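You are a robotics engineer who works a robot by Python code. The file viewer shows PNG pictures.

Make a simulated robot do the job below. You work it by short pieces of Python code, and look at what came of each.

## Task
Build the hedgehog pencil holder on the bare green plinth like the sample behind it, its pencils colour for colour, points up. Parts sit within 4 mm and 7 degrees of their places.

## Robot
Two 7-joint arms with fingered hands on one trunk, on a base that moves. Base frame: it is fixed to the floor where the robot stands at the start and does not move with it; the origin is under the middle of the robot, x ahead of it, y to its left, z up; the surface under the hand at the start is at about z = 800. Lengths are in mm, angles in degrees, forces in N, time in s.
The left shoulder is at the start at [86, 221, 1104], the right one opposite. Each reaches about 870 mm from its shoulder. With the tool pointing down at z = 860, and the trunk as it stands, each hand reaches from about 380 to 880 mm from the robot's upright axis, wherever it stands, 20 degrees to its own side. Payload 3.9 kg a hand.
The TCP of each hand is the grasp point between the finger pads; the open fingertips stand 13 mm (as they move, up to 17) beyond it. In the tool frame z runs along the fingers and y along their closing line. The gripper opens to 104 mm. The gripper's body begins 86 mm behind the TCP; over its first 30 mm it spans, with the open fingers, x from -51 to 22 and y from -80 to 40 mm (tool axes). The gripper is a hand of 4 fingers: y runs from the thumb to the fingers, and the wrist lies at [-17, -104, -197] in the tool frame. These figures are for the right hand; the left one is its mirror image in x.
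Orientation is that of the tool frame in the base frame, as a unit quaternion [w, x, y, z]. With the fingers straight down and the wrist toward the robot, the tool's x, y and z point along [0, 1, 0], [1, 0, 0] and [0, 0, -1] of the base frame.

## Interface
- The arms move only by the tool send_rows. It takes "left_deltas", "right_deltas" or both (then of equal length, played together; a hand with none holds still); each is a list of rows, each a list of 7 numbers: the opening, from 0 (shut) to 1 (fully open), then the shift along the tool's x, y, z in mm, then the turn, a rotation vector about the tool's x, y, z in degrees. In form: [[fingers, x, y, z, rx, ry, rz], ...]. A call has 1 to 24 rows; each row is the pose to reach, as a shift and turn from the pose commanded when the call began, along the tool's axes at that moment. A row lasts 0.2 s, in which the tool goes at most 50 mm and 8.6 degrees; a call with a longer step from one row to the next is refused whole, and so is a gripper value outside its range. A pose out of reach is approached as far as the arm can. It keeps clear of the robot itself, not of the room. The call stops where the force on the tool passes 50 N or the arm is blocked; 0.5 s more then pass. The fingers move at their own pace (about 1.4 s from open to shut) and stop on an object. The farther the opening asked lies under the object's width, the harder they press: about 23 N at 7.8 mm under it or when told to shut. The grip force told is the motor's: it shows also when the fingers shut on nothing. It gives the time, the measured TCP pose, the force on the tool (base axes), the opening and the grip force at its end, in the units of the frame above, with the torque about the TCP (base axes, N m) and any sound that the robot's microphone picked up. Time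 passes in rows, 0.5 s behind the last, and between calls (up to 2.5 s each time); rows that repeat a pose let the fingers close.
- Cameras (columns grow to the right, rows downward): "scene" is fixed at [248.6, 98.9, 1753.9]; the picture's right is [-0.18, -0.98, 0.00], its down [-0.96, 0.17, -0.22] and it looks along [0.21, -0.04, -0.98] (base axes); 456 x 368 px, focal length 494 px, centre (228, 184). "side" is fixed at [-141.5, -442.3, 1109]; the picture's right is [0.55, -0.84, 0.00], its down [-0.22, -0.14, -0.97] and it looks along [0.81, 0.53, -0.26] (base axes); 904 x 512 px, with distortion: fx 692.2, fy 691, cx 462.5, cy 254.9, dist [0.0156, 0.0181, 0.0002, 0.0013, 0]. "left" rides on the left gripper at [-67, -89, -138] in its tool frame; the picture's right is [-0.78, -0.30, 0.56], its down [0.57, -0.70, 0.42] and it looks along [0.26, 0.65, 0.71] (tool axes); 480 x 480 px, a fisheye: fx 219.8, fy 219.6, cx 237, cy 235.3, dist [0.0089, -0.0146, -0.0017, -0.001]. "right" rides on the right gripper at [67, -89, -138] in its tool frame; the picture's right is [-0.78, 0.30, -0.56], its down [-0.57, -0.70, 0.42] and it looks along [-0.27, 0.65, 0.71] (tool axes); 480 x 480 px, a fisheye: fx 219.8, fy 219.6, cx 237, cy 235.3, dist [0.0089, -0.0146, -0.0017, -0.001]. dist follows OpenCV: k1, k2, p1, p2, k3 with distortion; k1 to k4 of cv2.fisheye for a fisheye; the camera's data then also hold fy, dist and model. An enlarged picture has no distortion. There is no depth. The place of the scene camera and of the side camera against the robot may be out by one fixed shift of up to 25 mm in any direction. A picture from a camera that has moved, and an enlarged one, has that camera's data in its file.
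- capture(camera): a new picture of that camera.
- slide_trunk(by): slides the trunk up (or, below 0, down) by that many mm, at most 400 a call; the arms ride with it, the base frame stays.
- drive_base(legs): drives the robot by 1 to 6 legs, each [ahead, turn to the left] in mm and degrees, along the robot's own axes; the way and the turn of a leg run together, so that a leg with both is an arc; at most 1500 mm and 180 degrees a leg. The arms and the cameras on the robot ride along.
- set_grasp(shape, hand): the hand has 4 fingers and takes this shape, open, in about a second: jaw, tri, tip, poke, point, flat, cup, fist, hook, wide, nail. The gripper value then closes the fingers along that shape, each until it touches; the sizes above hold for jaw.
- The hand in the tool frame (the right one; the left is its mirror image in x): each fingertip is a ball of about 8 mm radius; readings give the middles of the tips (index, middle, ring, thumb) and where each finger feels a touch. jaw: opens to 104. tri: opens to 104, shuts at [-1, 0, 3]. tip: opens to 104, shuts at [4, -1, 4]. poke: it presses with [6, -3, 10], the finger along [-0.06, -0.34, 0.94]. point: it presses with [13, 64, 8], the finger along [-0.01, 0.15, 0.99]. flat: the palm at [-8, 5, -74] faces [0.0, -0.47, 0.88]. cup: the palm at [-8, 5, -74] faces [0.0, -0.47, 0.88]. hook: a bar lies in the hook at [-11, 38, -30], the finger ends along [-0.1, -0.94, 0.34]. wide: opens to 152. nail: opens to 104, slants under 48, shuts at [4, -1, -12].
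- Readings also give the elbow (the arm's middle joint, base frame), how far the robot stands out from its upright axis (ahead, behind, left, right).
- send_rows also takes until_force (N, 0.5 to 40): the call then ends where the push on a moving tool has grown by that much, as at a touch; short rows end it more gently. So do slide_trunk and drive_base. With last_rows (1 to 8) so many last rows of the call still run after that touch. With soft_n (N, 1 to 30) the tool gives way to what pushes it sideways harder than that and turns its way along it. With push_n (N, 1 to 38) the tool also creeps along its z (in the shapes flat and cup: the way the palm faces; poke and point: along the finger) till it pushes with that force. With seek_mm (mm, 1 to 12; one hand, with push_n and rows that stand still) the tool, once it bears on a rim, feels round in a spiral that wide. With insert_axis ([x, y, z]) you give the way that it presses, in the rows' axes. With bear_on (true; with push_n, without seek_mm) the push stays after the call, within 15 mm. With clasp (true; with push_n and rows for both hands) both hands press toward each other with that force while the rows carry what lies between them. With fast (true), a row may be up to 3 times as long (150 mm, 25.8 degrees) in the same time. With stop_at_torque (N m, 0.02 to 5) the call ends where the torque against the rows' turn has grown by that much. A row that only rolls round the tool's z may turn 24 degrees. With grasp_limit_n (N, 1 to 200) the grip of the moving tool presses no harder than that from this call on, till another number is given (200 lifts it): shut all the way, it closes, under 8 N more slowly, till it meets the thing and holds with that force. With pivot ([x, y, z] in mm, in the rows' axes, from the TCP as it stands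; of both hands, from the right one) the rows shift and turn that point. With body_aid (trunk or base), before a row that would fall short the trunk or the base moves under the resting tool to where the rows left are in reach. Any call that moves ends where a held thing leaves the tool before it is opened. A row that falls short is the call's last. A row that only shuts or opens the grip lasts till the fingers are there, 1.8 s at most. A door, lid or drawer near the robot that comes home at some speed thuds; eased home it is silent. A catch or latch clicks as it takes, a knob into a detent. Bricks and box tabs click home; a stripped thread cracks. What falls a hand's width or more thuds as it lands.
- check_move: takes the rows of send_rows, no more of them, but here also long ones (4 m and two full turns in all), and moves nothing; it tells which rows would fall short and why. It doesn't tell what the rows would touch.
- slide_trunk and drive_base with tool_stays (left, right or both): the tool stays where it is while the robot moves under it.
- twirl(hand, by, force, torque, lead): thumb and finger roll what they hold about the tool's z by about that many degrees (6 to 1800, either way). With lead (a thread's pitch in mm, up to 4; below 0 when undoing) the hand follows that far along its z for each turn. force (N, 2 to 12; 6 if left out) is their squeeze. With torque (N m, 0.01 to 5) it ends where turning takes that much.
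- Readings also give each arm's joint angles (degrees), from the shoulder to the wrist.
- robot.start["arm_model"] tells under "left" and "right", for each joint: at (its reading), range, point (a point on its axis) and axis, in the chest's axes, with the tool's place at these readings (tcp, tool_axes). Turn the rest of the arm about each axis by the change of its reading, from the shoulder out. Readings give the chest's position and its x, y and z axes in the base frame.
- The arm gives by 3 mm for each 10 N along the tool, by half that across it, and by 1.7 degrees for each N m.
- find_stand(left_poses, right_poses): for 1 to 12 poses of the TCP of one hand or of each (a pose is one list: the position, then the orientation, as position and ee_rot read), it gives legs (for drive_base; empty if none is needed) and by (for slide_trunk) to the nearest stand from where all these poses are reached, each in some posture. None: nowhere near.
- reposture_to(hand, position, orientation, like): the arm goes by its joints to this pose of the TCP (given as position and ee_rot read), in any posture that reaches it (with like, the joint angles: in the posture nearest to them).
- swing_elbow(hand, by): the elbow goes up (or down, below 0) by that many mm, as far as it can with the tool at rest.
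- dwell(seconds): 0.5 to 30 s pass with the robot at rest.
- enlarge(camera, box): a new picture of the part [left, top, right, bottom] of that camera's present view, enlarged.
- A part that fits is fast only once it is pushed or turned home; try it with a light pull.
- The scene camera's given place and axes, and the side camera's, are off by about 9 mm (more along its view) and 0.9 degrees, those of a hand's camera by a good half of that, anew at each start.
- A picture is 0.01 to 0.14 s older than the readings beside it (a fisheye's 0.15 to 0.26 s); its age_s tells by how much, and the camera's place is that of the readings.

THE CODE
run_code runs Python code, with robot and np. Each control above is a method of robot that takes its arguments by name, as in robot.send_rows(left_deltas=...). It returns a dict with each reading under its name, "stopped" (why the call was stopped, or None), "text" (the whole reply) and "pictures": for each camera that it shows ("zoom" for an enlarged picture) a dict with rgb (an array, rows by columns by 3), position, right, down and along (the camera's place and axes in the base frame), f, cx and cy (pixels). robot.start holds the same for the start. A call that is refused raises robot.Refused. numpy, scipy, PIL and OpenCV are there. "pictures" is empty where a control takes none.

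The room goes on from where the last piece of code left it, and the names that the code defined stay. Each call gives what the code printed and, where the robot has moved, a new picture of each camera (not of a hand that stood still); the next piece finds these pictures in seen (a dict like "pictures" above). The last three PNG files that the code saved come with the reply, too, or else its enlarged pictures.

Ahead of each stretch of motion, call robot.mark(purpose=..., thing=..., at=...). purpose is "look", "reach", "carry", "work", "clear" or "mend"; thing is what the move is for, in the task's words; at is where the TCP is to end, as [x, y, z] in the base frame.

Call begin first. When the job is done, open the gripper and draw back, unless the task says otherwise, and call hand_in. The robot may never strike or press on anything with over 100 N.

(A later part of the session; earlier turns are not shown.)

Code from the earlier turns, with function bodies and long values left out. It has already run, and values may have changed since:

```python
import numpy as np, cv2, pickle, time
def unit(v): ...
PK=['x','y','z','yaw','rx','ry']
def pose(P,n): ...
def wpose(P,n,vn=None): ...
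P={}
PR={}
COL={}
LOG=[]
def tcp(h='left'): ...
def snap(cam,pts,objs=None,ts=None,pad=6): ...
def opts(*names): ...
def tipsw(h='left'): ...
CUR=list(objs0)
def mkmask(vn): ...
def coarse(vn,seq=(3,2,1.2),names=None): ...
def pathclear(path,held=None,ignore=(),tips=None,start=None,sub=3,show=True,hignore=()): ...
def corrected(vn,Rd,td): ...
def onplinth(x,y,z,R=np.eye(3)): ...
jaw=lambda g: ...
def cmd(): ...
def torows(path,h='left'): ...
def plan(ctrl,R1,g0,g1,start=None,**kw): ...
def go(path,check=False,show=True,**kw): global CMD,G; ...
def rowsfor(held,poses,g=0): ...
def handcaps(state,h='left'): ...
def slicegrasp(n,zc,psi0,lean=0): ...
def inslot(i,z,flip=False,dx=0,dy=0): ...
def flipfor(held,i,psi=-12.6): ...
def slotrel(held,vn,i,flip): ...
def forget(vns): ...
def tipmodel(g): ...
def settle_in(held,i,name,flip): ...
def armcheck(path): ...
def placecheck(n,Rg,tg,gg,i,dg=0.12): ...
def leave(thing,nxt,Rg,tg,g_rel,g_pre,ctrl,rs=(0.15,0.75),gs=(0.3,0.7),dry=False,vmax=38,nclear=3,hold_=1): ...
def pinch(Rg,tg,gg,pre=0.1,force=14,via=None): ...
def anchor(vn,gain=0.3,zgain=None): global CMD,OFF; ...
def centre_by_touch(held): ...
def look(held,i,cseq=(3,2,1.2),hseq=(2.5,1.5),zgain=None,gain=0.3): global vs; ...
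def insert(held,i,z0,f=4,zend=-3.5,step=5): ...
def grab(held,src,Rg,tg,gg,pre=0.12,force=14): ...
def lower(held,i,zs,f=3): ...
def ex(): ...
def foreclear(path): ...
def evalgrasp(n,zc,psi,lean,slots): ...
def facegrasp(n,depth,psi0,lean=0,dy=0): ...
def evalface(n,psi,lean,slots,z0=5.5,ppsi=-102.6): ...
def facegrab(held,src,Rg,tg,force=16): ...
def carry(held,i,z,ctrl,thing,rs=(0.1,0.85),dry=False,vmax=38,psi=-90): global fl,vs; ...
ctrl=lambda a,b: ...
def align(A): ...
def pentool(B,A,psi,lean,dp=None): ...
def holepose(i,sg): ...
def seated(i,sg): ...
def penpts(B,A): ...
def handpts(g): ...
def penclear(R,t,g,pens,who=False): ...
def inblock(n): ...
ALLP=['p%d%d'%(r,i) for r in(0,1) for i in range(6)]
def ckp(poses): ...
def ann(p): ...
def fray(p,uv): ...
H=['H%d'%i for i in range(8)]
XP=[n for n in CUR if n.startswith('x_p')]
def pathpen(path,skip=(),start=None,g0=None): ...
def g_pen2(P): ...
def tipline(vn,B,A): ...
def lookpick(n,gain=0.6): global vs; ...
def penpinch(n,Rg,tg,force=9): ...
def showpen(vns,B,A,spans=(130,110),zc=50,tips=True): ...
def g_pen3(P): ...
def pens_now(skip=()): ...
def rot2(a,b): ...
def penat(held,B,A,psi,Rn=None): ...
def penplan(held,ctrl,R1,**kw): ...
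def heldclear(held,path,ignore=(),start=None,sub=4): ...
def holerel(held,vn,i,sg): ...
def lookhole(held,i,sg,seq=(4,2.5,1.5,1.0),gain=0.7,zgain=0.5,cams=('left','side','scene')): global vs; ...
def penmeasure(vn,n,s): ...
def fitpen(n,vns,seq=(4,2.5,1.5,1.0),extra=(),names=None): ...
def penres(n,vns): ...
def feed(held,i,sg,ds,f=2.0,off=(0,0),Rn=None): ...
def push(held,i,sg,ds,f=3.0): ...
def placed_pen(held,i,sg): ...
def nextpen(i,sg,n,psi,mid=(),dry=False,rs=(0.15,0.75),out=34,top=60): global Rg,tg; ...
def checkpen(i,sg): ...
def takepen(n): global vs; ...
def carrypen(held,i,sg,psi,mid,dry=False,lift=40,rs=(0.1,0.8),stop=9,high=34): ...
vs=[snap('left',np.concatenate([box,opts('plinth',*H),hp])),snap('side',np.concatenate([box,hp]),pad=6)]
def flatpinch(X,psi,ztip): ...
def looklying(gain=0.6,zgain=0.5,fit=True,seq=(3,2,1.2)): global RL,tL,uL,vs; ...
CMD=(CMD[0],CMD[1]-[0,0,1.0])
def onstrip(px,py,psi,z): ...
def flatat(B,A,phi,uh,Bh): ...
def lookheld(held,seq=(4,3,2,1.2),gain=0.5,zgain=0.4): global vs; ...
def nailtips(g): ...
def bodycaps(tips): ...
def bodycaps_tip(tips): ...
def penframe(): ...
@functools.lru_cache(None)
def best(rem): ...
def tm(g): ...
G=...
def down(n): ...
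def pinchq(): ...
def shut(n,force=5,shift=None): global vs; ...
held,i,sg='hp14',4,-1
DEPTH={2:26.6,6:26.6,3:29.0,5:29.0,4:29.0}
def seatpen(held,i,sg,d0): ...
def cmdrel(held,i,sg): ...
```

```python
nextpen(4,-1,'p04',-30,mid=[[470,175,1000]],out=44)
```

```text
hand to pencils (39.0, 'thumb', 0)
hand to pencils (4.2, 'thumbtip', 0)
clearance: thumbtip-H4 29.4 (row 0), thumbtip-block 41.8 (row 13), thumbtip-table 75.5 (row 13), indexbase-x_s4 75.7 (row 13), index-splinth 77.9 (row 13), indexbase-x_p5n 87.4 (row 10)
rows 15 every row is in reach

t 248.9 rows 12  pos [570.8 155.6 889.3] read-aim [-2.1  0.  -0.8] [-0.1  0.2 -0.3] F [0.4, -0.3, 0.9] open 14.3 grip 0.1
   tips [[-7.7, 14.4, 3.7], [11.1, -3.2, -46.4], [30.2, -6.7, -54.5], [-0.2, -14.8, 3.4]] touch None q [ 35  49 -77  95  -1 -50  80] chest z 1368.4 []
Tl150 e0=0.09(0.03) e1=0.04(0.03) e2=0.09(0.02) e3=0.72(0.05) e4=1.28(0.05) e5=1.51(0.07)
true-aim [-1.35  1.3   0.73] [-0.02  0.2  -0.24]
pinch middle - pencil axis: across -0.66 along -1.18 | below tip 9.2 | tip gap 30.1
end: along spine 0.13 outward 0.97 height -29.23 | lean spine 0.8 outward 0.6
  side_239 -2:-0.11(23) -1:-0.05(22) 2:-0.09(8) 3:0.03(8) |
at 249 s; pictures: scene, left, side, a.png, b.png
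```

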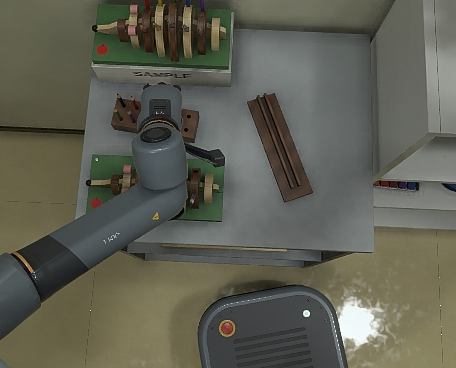

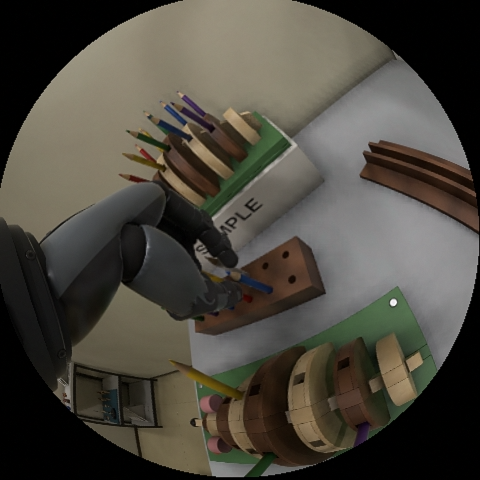

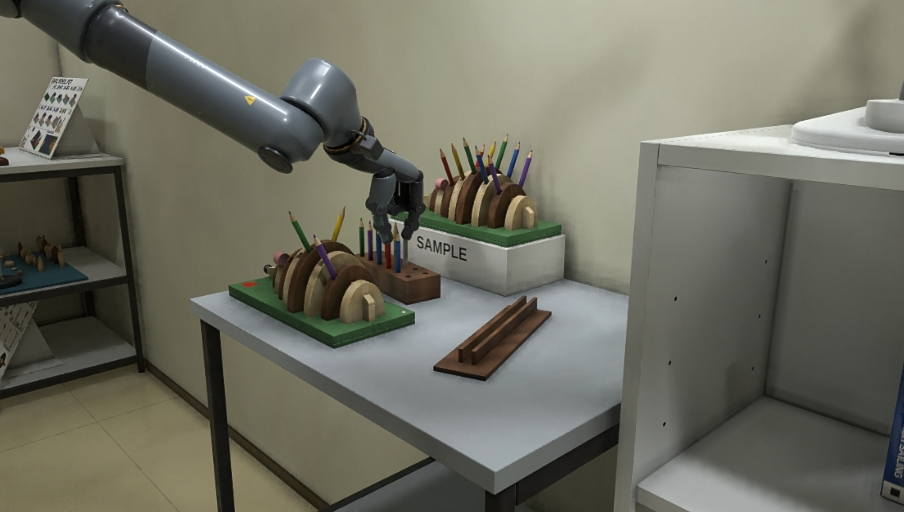

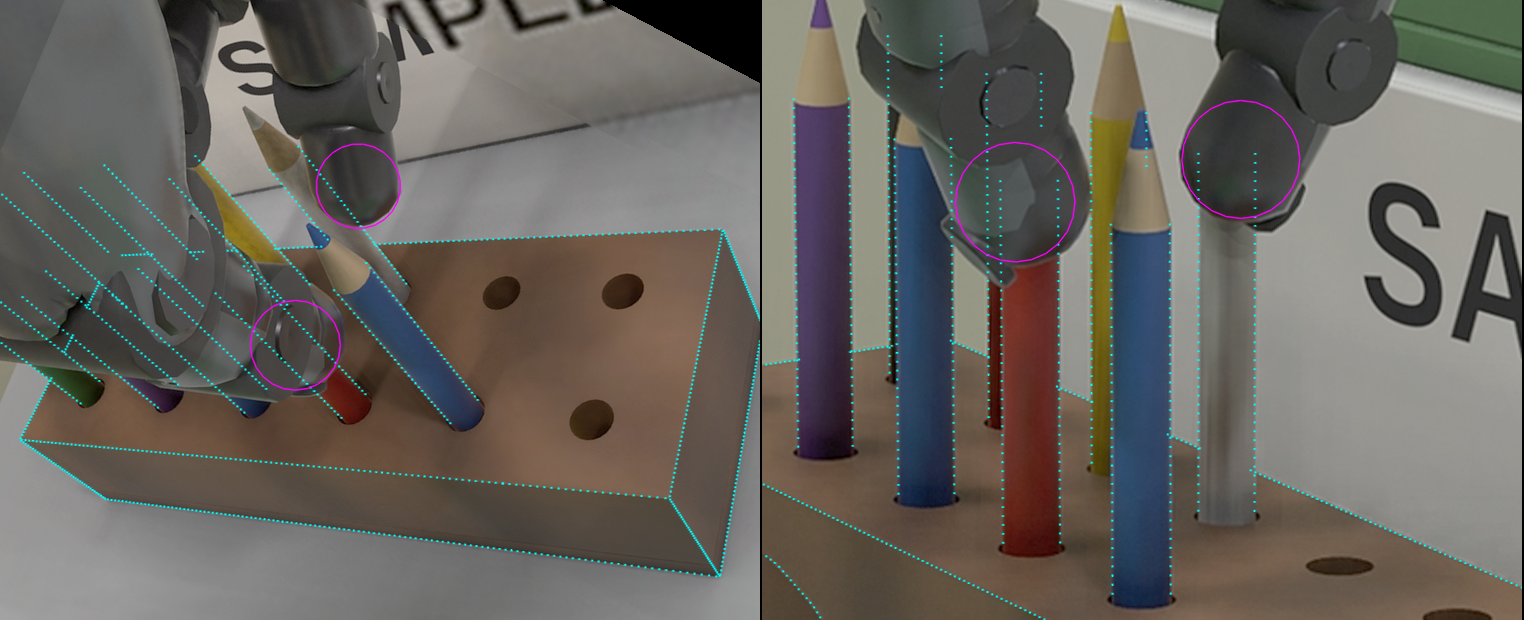

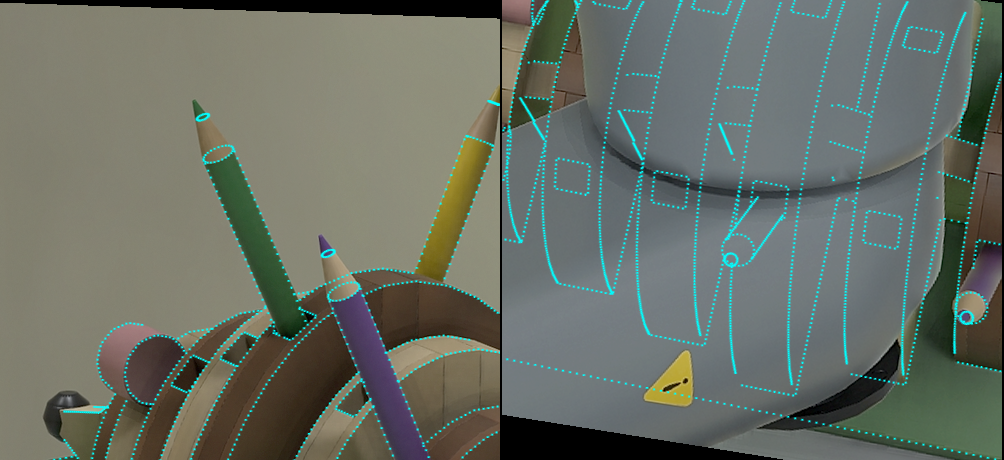

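```python
down('p04')
```

```text
t 250.3 rows 5  pos [572.6 155.9 876.9] read-aim [-0.3  0.3 -1.2] [-0.2  0.2 -0.2] F [-0.21, 0.1, 0.31] open 14.3 grip 0.1
   tips [[-7.7, 14.4, 3.7], [11.1, -3.2, -46.4], [30.2, -6.7, -54.5], [-0.2, -14.8, 3.4]] touch None q [ 35  48 -78  93  -2 -49  82] chest z 1367.9 []
Tl152 e0=0.18(0.04) e1=-0.11(0.03) e2=-0.06(0.02) e3=-0.27(0.04) e4=-0.46(0.05) e5=-1.17(0.07)
true-aim [-0.54 -0.15 -2.36] [-0.02  0.13 -0.22]
pinch middle - pencil axis: across 0.30 along 0.11 | below tip 24.3 | tip gap 30.1
pencil in tool [-3.29  0.02  1.3 ] wanted [-4.1  -0.7   3.49]
at 250 s; pictures: scene, left, side, a.png
```

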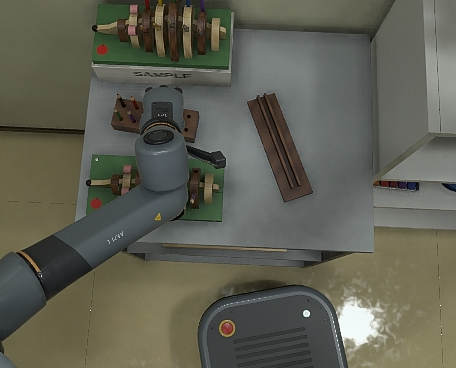

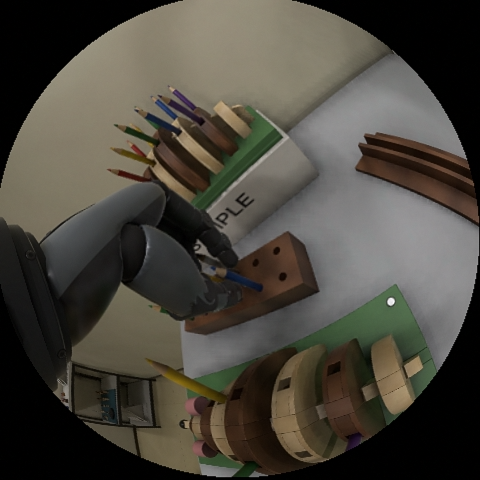

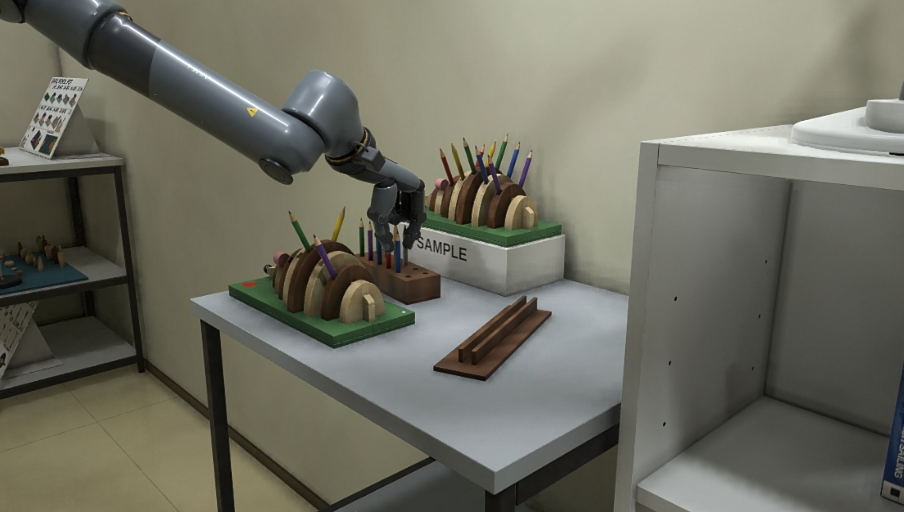

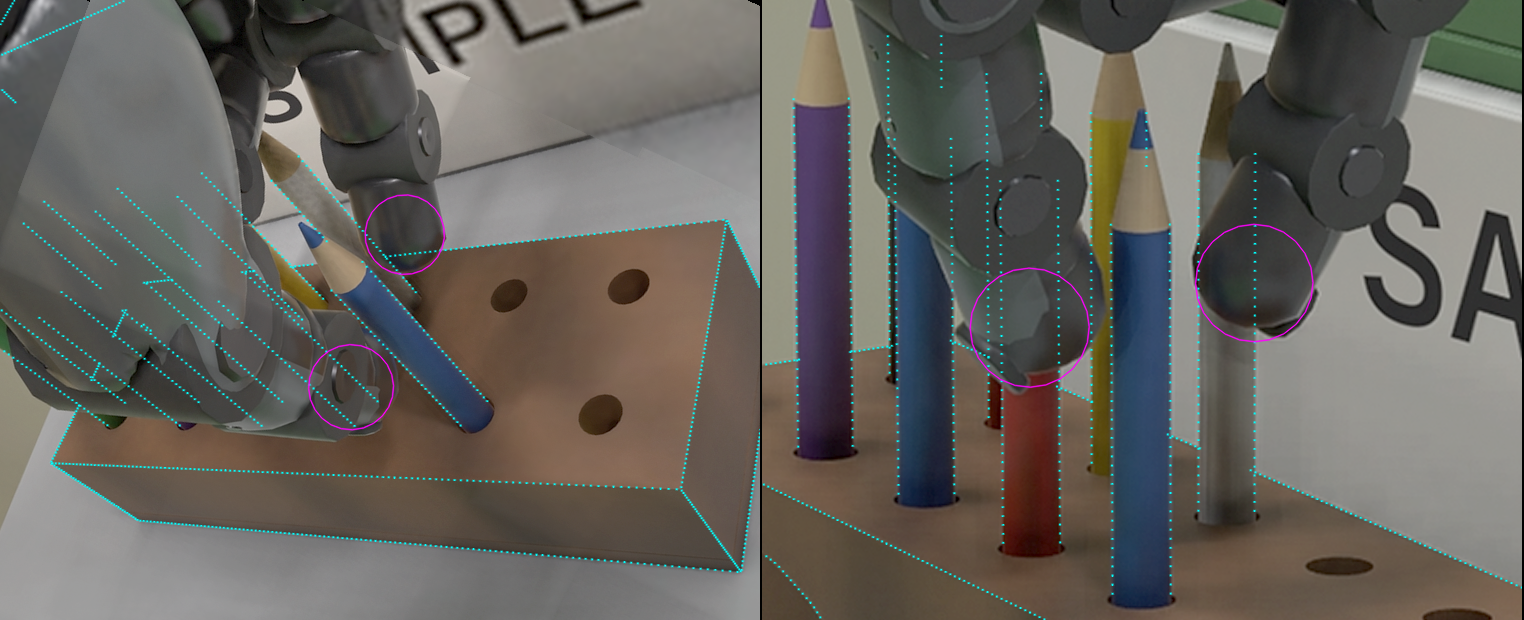

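```python
shut('p04'); held='hp04'; i,sg=5,-1
C,A=holepose(i,sg); carrypen(held,i,sg,-35,[[-8,-4,92],[500,140,935],C+A*58+[8,-2,0]],dry=True)
```

```text
t 251.8 rows 3  pos [572.7 156.1 877.1] read-aim [-0.2  0.5 -0. ] [-0.3  0.  -0.3] F [-0.11, -0.08, 0.09] open 2.3 grip 2.7
   tips [[-7.0, 7.9, 3.6], [10.5, -3.0, -52.5], [30.9, -6.3, -59.6], [-0.1, -9.6, 2.7]] touch [[-3.4, 3.8, 3.6], None, None, [-2.5, -3.2, 3.5]] q [ 35  48 -78  93  -2 -49  82] chest z 1367.9 []
touch angles toward +x: index 20 thumb 1 mean 10 | gap 18.8
true-aim [-0.4   0.01 -0.64] [-0.03  0.12 -0.23]
  left_243 -2:-0.00(11) -1:-0.22(17) 2:-0.01(5) 3:0.09(8) |  side_244 -2:0.26(15) -1:0.25(19) 2:-0.05(7) 3:0.08(7) |
pencil in tool [-2.28  1.01  3.5 ]
lean [1.3 1.2]
pencil to: H5 8.3 (row 10), block 14.4 (row 0), Q4n 17.2 (row 7), p03 19.9 (row 0), H4 36.6 (row 5)
hand to pencils (13.1, 'middlebase', 0)
hand to pencils (10.6, 'ring', 2)
clearance: thumbtip-H4 27.4 (row 17), thumbtip-block 31.3 (row 0), thumbtip-table 65.0 (row 0), indexbase-x_s4 78.6 (row 1), indexbase-splinth 79.1 (row 0), indexbase-x_p5n 88.3 (row 2)
rows 16 every row is in reach

[[572, 152, 813], [572, 152, 826], [572, 152, 847], [570, 151, 860], [559, 149, 885], [539, 146, 908], [513, 145, 922], [484, 147, 930], [454, 151, 932], [425, 158, 925], [421, 159, 906], [424, 158, 896], [426, 158, 891], [427, 158, 888], [427, 158, 888], [427, 158, 888]]
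at 252 s; pictures: scene, left, side, a.png
```

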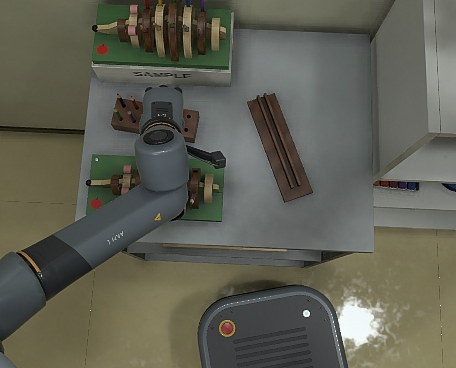

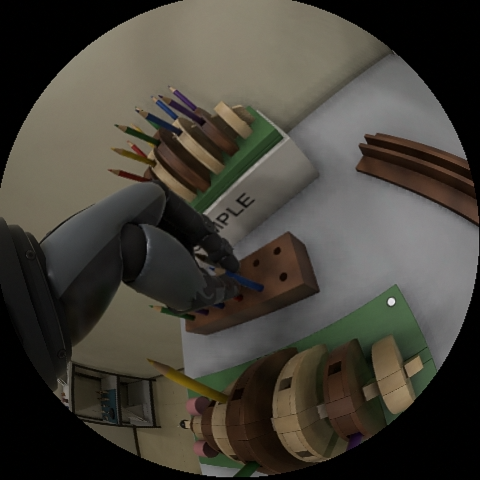

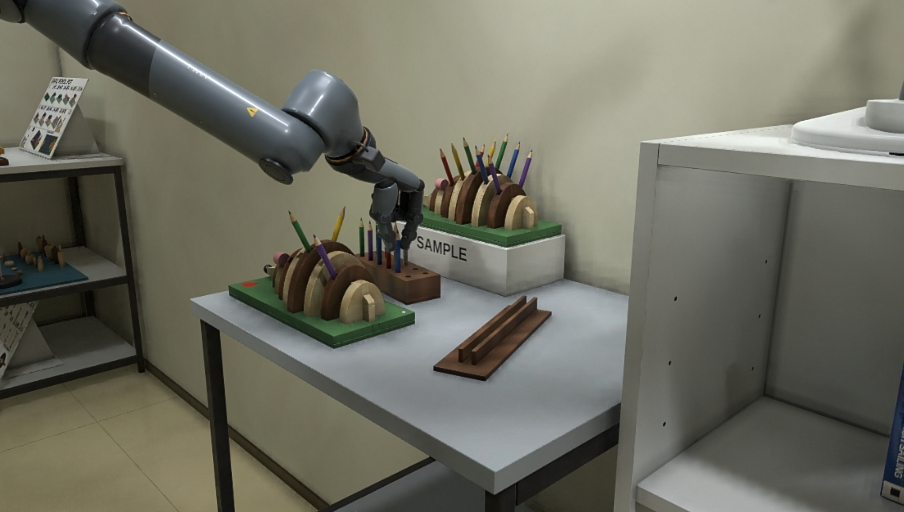

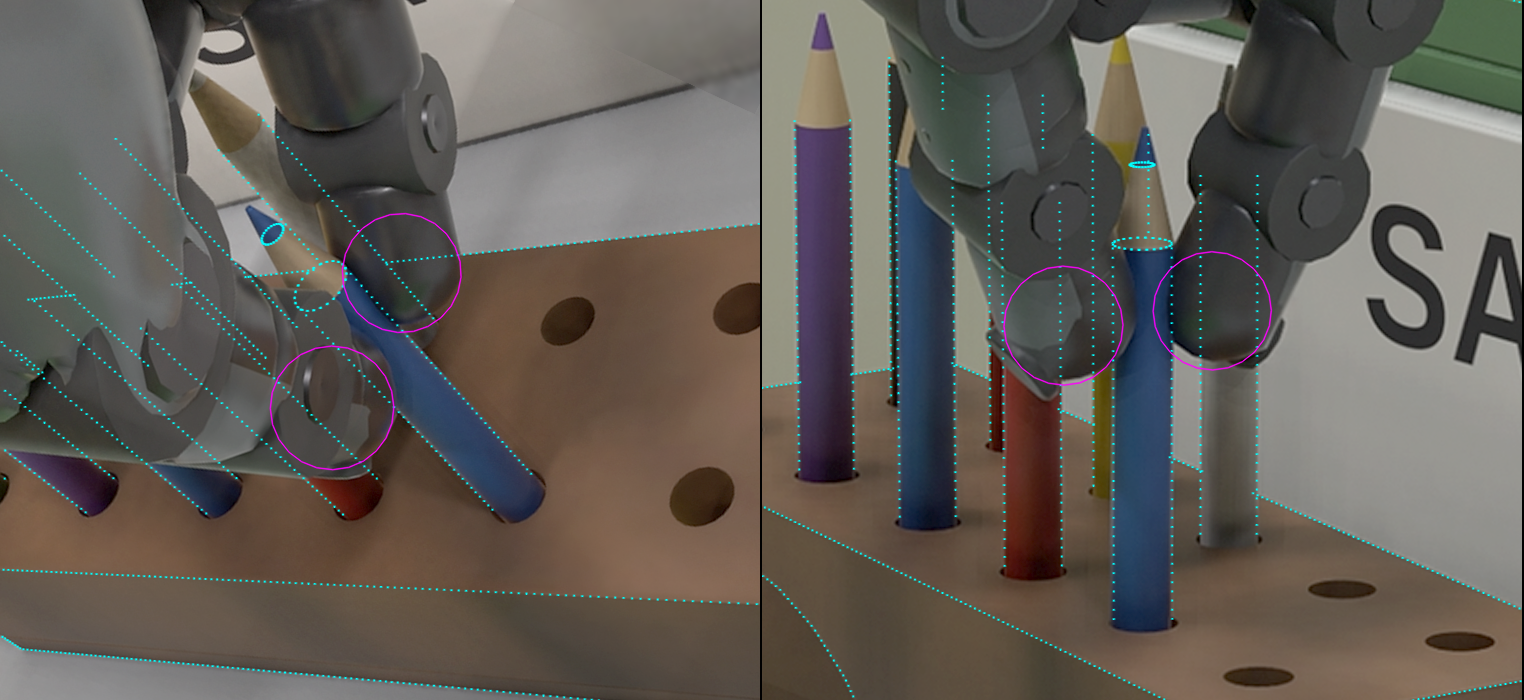

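```python
r=robot.capture(camera='side'); print(r['text'][:900])
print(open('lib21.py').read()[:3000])
```

```text
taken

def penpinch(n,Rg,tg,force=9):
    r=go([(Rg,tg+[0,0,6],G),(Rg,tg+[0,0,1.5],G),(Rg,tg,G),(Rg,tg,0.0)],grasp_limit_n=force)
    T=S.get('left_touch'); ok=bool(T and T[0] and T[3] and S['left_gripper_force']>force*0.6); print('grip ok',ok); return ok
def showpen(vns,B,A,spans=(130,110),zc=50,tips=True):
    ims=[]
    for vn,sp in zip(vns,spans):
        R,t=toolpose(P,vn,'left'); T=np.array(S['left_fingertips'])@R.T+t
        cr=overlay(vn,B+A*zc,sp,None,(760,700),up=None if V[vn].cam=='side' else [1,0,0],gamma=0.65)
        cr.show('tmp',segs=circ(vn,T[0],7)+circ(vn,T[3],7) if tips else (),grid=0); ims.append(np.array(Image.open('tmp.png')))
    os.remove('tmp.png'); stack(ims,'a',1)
at 252 s; pictures: none, as the robot has not moved
```

```python
import re
print(type(LOG[-1]), len(LOG))
for L in LOG[-60:]:
    d=L if isinstance(L,dict) else None
    if d is None: print(L); break
    T=d.get('left_touch'); F=np.array(d['left_fingertips'])
    if T and T[0] and T[3]:
        a=unit(np.array(T[0])-F[0]); b=unit(np.array(T[3])-F[3]); Y=unit(F[0]-F[3]); X=unit(np.cross(Y,[0,0,1.])); an=np.degrees(np.arcsin([a@X,b@X]))
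        print(d['t'],d.get('left_shape'),'z',d['left_position'][2],'grip',d['left_gripper_force'],F[0],F[3],T[0],T[3],np.round(an))
    else: print(d['t'],'-',d['left_opening'])
```

```text
<class 'dict'> 108
118.7 - 20.3
123.0 - 37.6
125.4 tip z 865.2 grip 16.2 [-7.2  9.7  3. ] [  0.7 -12.7   2.4] [-5.5, 5.9, 3.4] [-0.8, -6.4, 1.7] [5. 6.]
129.6 tip z 942.4 grip 16.1 [-8.  11.   3.7] [  0.1 -12.2   1.5] [-5.8, 7.3, 3.2] [-1.6, -4.8, 1.7] [11.  6.]
131.2 tip z 923.2 grip 16.0 [-8.  11.   3.7] [  0.1 -12.2   1.5] [-6.8, 6.2, 3.0] [-1.9, -6.2, 2.3] [-5.  1.]
133.2 tip z 887.7 grip 15.5 [-8.  11.   3.7] [  0.1 -12.2   1.5] [-6.1, 7.7, 2.2] [-1.8, -6.3, 1.7] [10.  1.]
135.1 - 18.5
137.6 - 33.8
140.2 tip z 878.6 grip 16.7 [-7.7  9.5  4.4] [  3.8 -11.3   2.1] [-4.7, 6.1, 3.3] [1.5, -7.0, 3.7] [12.  1.]
143.1 tip z 969.9 grip 16.7 [-7.7  9.5  4.4] [  0.1 -13.    3. ] [-6.2, 6.2, 4.5] [-2.1, -7.1, 3.9] [ 5. -1.]
145.0 tip z 936.8 grip 17.1 [-7.7  9.5  4.4] [  0.9 -12.9   2.7] [-6.2, 6.3, 3.8] [-1.3, -6.8, 2.8] [4. 1.]
147.1 tip z 900.1 grip 17.1 [-7.7  9.5  4.4] [  1.9 -12.6   3.5] [-6.2, 5.9, 4.4] [-1.1, -7.1, 2.6] [-1. -5.]
148.6 - 26.7
150.8 - 22.5
155.3 - 13.1
157.5 tip z 880.5 grip 8.9 [-7.2  7.3  3.5] [ 1.5 -9.3  1.5] [-4.4, 2.5, 4.0] [-3.0, -2.9, 2.8] [ 3. -7.]
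159.4 tip z 944.1 grip 8.5 [-7.2  7.3  3.5] [ 0.1 -8.7  2.6] [-5.1, 1.8, 4.5] [-1.9, -3.8, 3.0] [-4.  2.]
162.3 tip z 943.1 grip 9.0 [-7.2  7.3  3.5] [ 0.1 -8.7  2.6] [-4.6, 3.0, 3.8] [-3.7, -4.3, 2.8] [  7. -16.]
162.8 tip z 943.1 grip 8.6 [-7.2  7.3  3.5] [ 0.1 -8.7  2.6] [-5.0, 3.3, 3.6] [-3.4, -3.9, 2.9] [  4. -12.]
164.6 tip z 932.3 grip 8.9 [-7.2  7.3  3.5] [ 0.1 -8.7  2.6] [-5.2, 2.5, 3.9] [-2.8, -3.4, 3.0] [-2. -4.]
166.3 tip z 910.2 grip 8.8 [-7.2  7.3  3.5] [ 0.1 -8.7  2.6] [-4.5, 3.3, 3.7] [-3.2, -3.6, 2.9] [ 9. -8.]
168.2 - 12.6
170.6 - 12.7
172.6 tip z 882.0 grip 8.5 [-7.2  6.7  3.5] [ 2.1 -7.8  1.5] [-2.4, 4.4, 4.7] [0.6, -2.5, 3.0] [31. 16.]
176.3 - 0.6
177.6 - 94.0
190.4 - 19.6
191.7 - 59.8
192.6 - 92.3
196.3 - 14.0
197.2 - 19.5
199.6 - 0.0
201.4 - 0.0
203.6 - 0.0
204.7 - 0.0
205.6 - 95.1
208.7 - 17.6
210.1 nail z 796.4 grip 0.0 [ -9.2  16.2 -12.2] [ -1.2 -18.  -12.9] [-8.6, 15.4, -3.5] [-5.5, -13.1, -3.2] [  3. -15.]
210.8 nail z 796.0 grip 0.1 [ -8.7   7.9 -11.9] [ -0.8 -13.  -13.7] [-8.1, 8.2, -5.3] [-5.5, -7.6, -5.2] [  6. -13.]
212.1 nail z 795.9 grip 4.7 [ -7.3   6.6 -11.5] [  0.  -11.5 -13.9] [-4.6, 0.7, -6.8] [-2.9, -5.8, -8.9] [ 2. -4.]
213.1 nail z 798.3 grip 5.0 [ -7.3   6.6 -11.5] [  0.  -11.5 -13.9] [-4.2, -0.3, -5.9] [-2.7, -5.8, -10.1] [ 2. -3.]
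217.8 nail z 946.6 grip 4.8 [ -7.3   6.6 -11.5] [  0.  -11.5 -13.9] [-4.3, 0.5, -7.0] [-3.1, -5.3, -9.1] [ 4. -4.]
219.2 nail z 938.7 grip 5.0 [ -7.3   6.6 -11.5] [  0.  -11.5 -13.9] [-4.2, 0.4, -7.2] [-2.8, -5.1, -8.5] [ 4. -1.]
220.8 nail z 929.9 grip 4.8 [ -7.3   6.6 -11.5] [  0.  -11.5 -13.9] [-4.2, -0.1, -7.4] [-2.8, -4.8, -8.6] [ 3. -1.]
222.5 nail z 908.7 grip 4.5 [ -7.3   6.6 -11.5] [  0.  -11.5 -13.9] [-3.9, 0.5, -7.4] [-3.3, -5.3, -8.9] [ 6. -5.]
224.6 - 16.3
228.5 - 61.2
229.4 - 97.1
232.7 - 11.6
233.8 - 12.6
235.3 tip z 878.0 grip 4.7 [-6.6  4.5  4.8] [ 0.6 -8.1  2.4] [-6.1, 3.6, 4.5] [-1.3, -2.7, 3.2] [-1. 10.]
238.8 tip z 965.6 grip 5.0 [-6.6  4.5  4.8] [ 0.6 -8.1  2.4] [-6.2, 3.1, 3.9] [-3.0, -3.6, 3.1] [-12.  -9.]
240.2 tip z 958.2 grip 5.1 [-6.6  4.5  4.8] [ 0.6 -8.1  2.4] [-4.6, 2.9, 3.8] [-2.8, -2.7, 2.9] [20. -2.]
241.8 tip z 951.8 grip 4.7 [-7.   3.7  4. ] [-1.3 -8.3  3.6] [-5.9, 0.9, 4.2] [-2.5, -4.7, 2.9] [-4.  7.]
242.9 tip z 950.6 grip 4.9 [-7.   3.7  4. ] [ 0.9 -7.7  2.4] [-5.4, 1.2, 2.2] [-2.4, -4.8, 3.7] [ -2. -13.]
244.5 tip z 926.3 grip 5.6 [-7.   3.7  4. ] [ 0.1 -6.5  2.1] [-4.2, 0.6, 3.9] [-2.8, -3.8, 2.7] [  7. -12.]
246.4 - 14.3
248.9 - 14.3
250.3 - 14.3
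251.8 tip z 877.1 grip 2.7 [-7.   7.9  3.6] [-0.1 -9.6  2.7] [-3.4, 3.8, 3.6] [-2.5, -3.2, 3.5] [20.  1.]
at 252 s; pictures: none, as the robot has not moved
```

```python
src='''
def liftpen(held,i,sg,psi):
    C,A=holepose(i,sg); robot.mark(purpose='carry',thing=COL[held[1:]]+' pencil',at=[float(x) for x in penat(held,C-A*DEPTH[i],A,psi)[1]])
    a=CMD[1]; r=go([(CMD[0],a+[0,0,z],G) for z in(7,22)]); return pinchq()
def carry2(held,i,sg,psi,mid,dry=False,lift=20,rs=(0.1,0.8),stop=9,high=34):
    C,A=holepose(i,sg); R1,t1=penat(held,C+A*10,A,psi); th=pose(P,held)[1]; a=CMD[1]; B0=a+CMD[0]@th
    p0=[(CMD[0],a+[0,0,z],G) for z in(lift,)]
    p=plan([B0+m for m in mid[:1]]+[np.array(m,float) for m in mid[1:]]+[C+A*high,C+A*17],R1,G,G,start=(CMD[0],B0+[0,0,lift]),rs=rs,vmax=32)
    p=[(R,B-R@th,g) for R,B,g in p]+[penat(held,C+A*d,A,psi)+(G,) for d in(stop+3,stop,stop,stop)]
    heldclear(held,p,start=p0[-1][:2]); pathpen(p0+p); pe=[penat(held,C+A*d,A,psi)+(G,) for d in(-10,-DEPTH[i])]; pathpen(pe+[pe[-1][:2]+(0.15,)],start=p[-1][:2])
    pathclear(p0+p+pe,tips=tipmodel,ignore=[k for k in CUR if k[0]=='Q' or k in ALLP])
    c=robot.check_move(left_deltas=torows((p0+p)[:22]+pe))['text']; print('rows',len(p0+p),c.split('left fingertips')[0])
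    if dry: print([np.round(t+R@th).astype(int).tolist() for R,t,g in p0+p]); return
    assert c.startswith('every row')
    r=go(p0+p)
    if r['stopped']: return
    e=lookhole(held,i,sg); penres(held,vs); cmdrel(held,i,sg); return e
'''
open('lib35.py','w').write(src); exec(src)
liftpen(held,i,sg,-35)
```

```text
t 252.7 rows 2  pos [572.1 154.2 898.3] read-aim [-0.6 -1.4 -0.6] [-0.3 -0.  -0.3] F [-0.5, 0.0, -0.2] open 2.5 grip 2.7
   tips [[-7.0, 7.9, 3.6], [11.5, -3.1, -52.8], [30.3, -5.7, -60.0], [-0.1, -9.6, 2.7]] touch [[-4.1, 2.9, 4.4], None, None, [-0.6, -3.5, 3.2]] q [ 36  50 -77  97   0 -51  80] chest z 1367.9 []
touch angles toward +x: index 9 thumb 17 mean 13 | gap 18.8
at 253 s; pictures: scene, left, side
```

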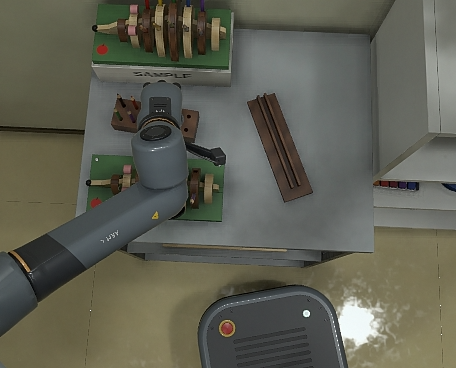

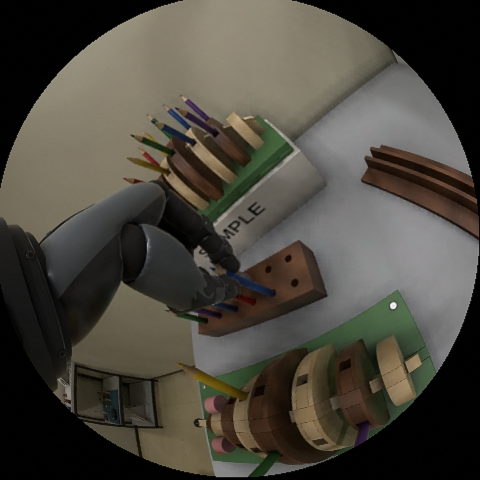

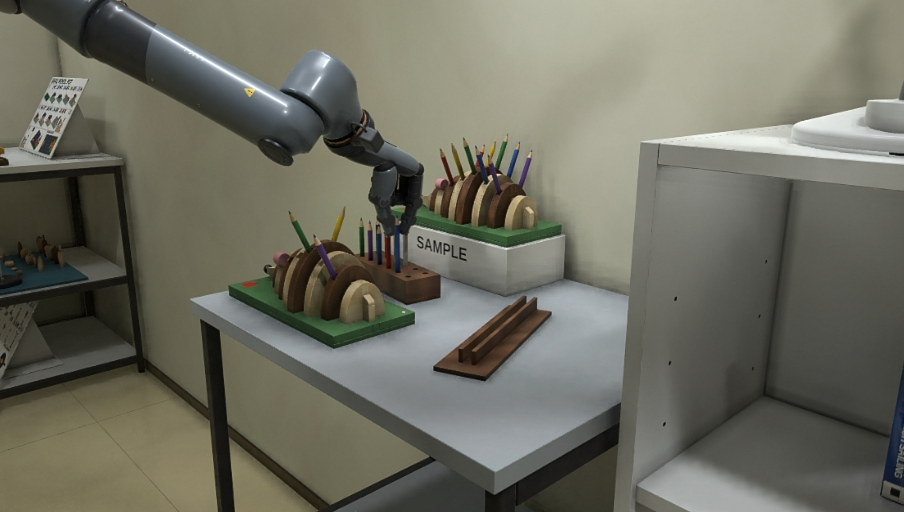

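```python
src='''
def lookinhand(h):
    global vs
    forget(vs); near=[k for k in ALLP if k in CUR]; R0,t0=tcp(); Rh,th=pose(P,h); o=np.concatenate([opts(h),[t0+R0@(th+Rh[:,2]*92)]])
    vs=[snap('left',np.concatenate([o,opts('block',*near,'H4','H5','H6','H3')])),snap('side',np.concatenate([o,tipsw()[[0,3]]]),pad=14)]
    for vn in vs: mkmask(vn)
    coarse(vs[0],(4,2.5,1.5,1.0),['block','plinth']+near+H[2:7]); anchor(vs[0],0.3,0.3)
    fitpen(h,vs,(2.5,1.5,1.0)); penres(h,vs); Rh,th=pose(P,h); print('pencil in tool',np.round(th+Rh[:,2]*((3.5-th[2])/Rh[2,2]),2),'pinch height',round((3.5-th[2])/Rh[2,2],1)); R,t=wpose(P,h,vs[0]); print('lean',np.round(np.degrees(R[:2,2]),1))
    for k,s in zip(PK,(3,3,1.0,0,4,4)): PR[h+'.'+k]=(P[h+'.'+k],s)
    showpen(vs,t,R[:,2],(90,90),62)
'''
open('lib36.py','w').write(src); exec(src)
Rh,th=pose(P,held); print('before: pinch height',(3.5-th[2])/Rh[2,2])
lookinhand(held)
```

```text
before: pinch height 66.51210013016644
true-aim [-0.64 -0.16 -1.69] [-0.08 -0.06 -0.17]
  left_245 -2:-0.02(22) -1:-0.16(32) 2:-0.02(5) 3:0.01(8) |  side_246 -2:0.06(25) -1:0.10(33) 2:0.07(5) 3:0.16(7) |
pencil in tool [-3.65 -0.83  3.5 ] pinch height 64.8
lean [0.6 0.5]
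at 253 s; pictures: a.png
```

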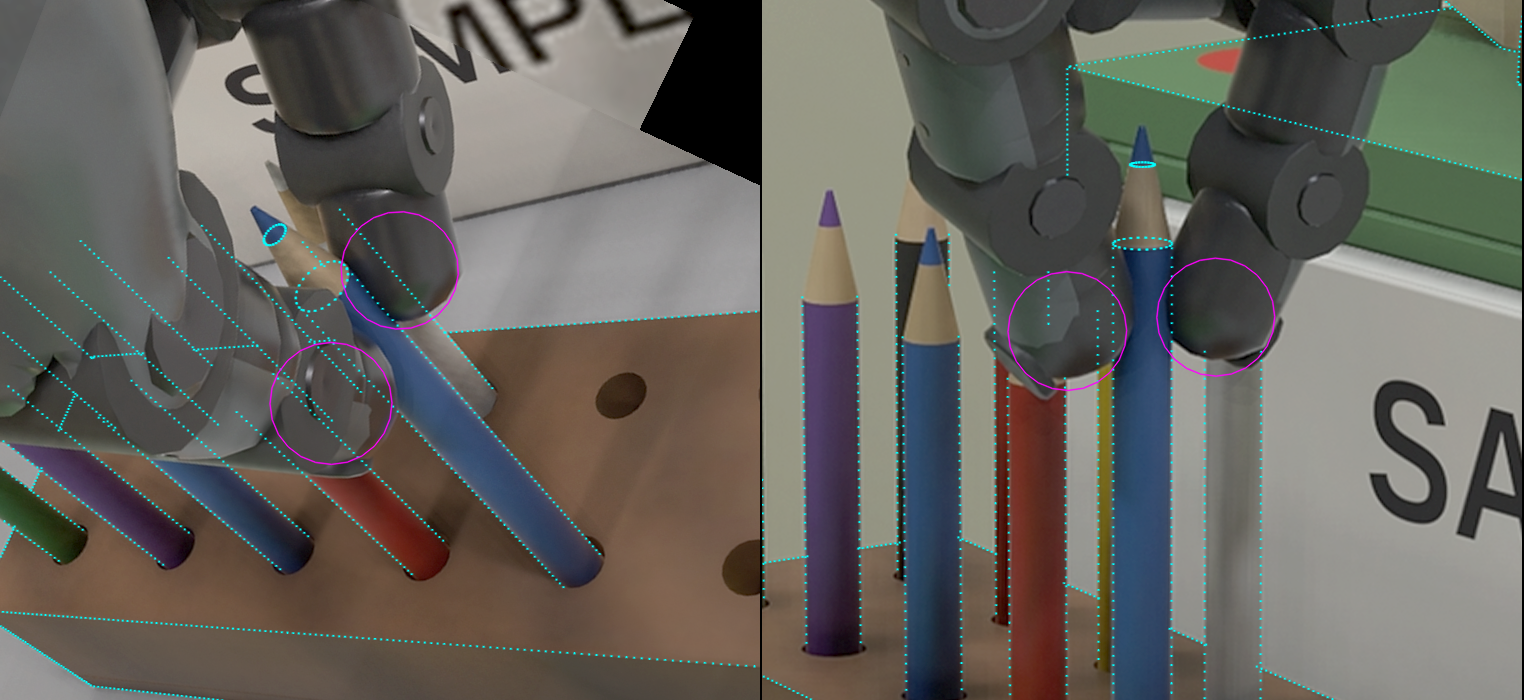

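```python
C,A=holepose(i,sg); e=carry2(held,i,sg,-35,[[-8,-4,72],[500,140,935],C+A*58+[8,-2,0]])
```

```text
pencil to: H5 8.3 (row 10), block 17.1 (row 0), Q4n 17.2 (row 7), p03 21.1 (row 0), H4 36.7 (row 5)
hand to pencils (13.7, 'thumbtip', 13)
hand to pencils (6.4, 'ring', 2)
clearance: thumbtip-H4 22.8 (row 15), thumbtip-block 57.4 (row 0), indexbase-x_s4 82.8 (row 0), indexbase-x_p5n 88.3 (row 0), ringbase-x_p3n 89.6 (row 0), thumbtip-table 91.2 (row 0)
rows 14 every row is in reach

t 255.6 rows 14  pos [402.2 165.5 950.7] read-aim [ 1.3 -1.1 -0.7] [-0.2 -0.3  0.5] F [0.0, 0.17, 0.17] open 0.2 grip 2.4
   tips [[-7.0, 8.5, 5.3], [11.5, -3.1, -52.8], [30.3, -5.7, -60.0], [-0.1, -9.6, 2.7]] touch [[-5.1, 2.8, 4.6], None, None, [-0.4, -3.0, 3.3]] q [ 11  68 -81 119 -60 -62 112] chest z 1367.3 []
hp04 x=-10.45(0.36) y=-10.33(0.34) z=68.72(0.38) yaw=11.84(0.00) rx=7.39(0.40) ry=171.79(0.39)
Tl158 e0=0.11(0.03) e1=-0.02(0.09) e2=0.02(0.04) e3=-0.23(0.17) e4=-0.26(0.08) e5=0.75(0.10)
true-aim [ 1.03 -1.41  0.04] [-0.08 -0.28  0.5 ]
end: along spine -2.34 outward -0.09 height 7.09 | lean spine 2.1 outward -1.6
  left_247 -2:0.04(24) -1:-0.13(34) 0:0.64(7) 2:0.16(4) 3:0.21(7) |  side_248 -2:0.02(28) -1:0.08(21) 1:-0.13(7) 2:-0.59(5) 3:-0.50(7) |
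cmd end: spine -2.62 outward 0.38 height 7.23 | lean 2.1 -1.6
read end: spine -2.50 outward 0.06 height 6.33 | lean 2.0 -1.6
at 256 s; pictures: scene, left, side, a.png
```

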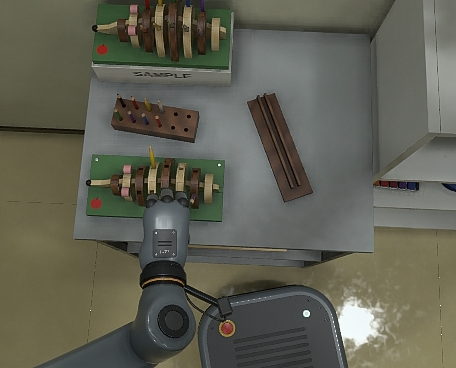

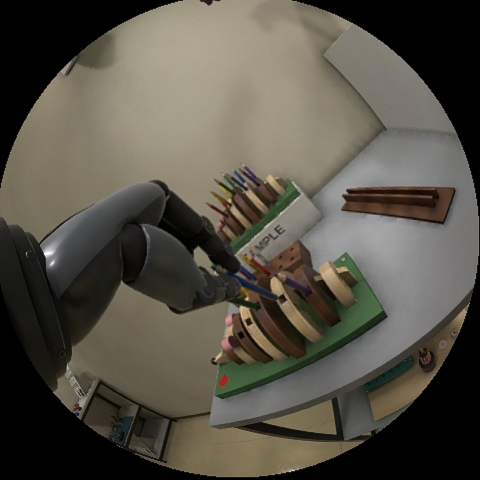

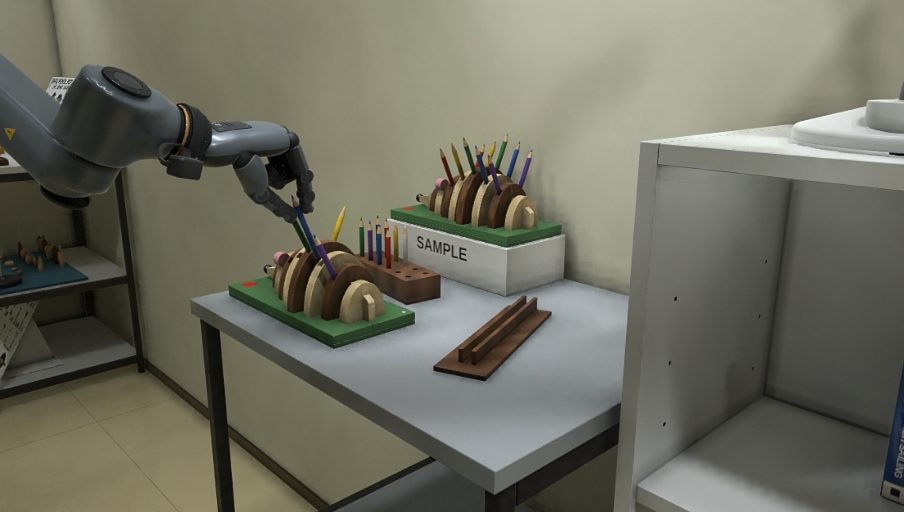

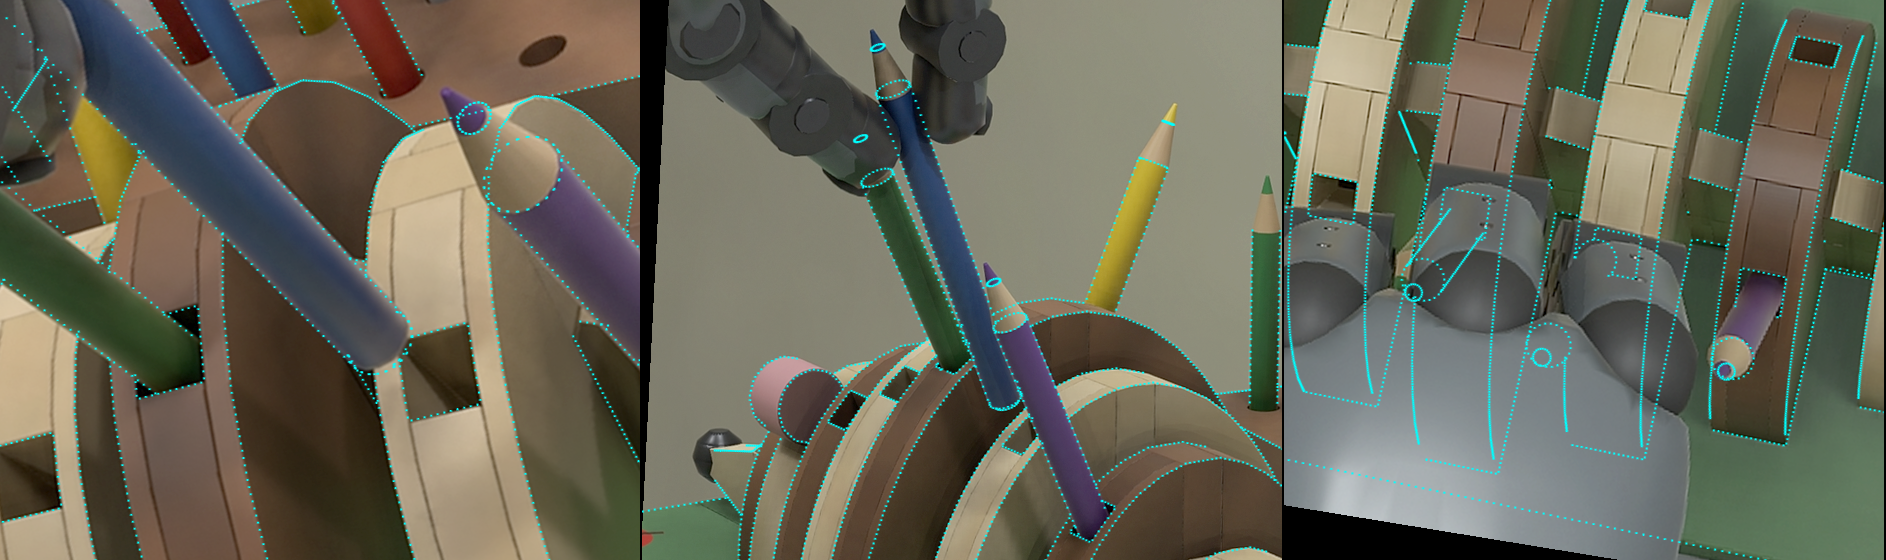

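```python
r=feed(held,i,sg,[6,4,3.5,3.5,3.5],f=2.5)
e=lookhole(held,i,sg,(2.5,1.5,1.0),gain=0.5,cams=('left','side')); penres(held,vs); cmdrel(held,i,sg)
pe=[penat(held,C+A*d,A,0,Rn=CMD[0])+(G,) for d in(-10,-29)]; pathpen(pe+[pe[-1][:2]+(0.13,)])
```

```text
t 256.8 rows 5  pos [402.  165.8 947.9] read-aim [0.3 0.2 0.6] [-0.1  0.1 -0.4] F [0.04, 0.51, 0.42] open 0.2 grip 2.6
   tips [[-7.0, 8.5, 5.3], [11.5, -3.1, -52.8], [30.3, -5.7, -60.0], [-0.1, -9.6, 2.7]] touch [[-4.3, 2.8, 3.9], None, None, [-0.3, -3.9, 4.2]] q [ 11  68 -80 118 -63 -60 116] chest z 1367.3 []
hp04 x=-10.23(0.29) y=-10.02(0.28) z=68.26(0.34) yaw=11.84(0.00) rx=7.14(0.35) ry=172.20(0.34)
Tl160 e0=0.31(0.04) e1=0.05(0.09) e2=0.11(0.04) e3=1.08(0.17) e4=-0.33(0.08) e5=-0.78(0.10)
true-aim [ 1.4  -0.1  -0.21] [ 0.2   0.17 -0.27]
end: along spine -0.44 outward -1.08 height 3.23 | lean spine 0.3 outward 0.2
  left_250 -2:0.09(24) -1:-0.05(34) 0:0.03(7) 2:0.07(4) 3:0.06(7) |  side_251 -2:-0.03(27) -1:-0.02(18) 1:-0.01(7) 2:-0.18(7) 3:-0.06(7) |
cmd end: spine -0.32 outward -0.62 height 3.61 | lean 0.3 0.3
read end: spine -0.15 outward -0.50 height 4.42 | lean -0.0 0.3
hand to pencils (6.4, 'middle', 1)
at 257 s; pictures: scene, left, side, a.png
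```

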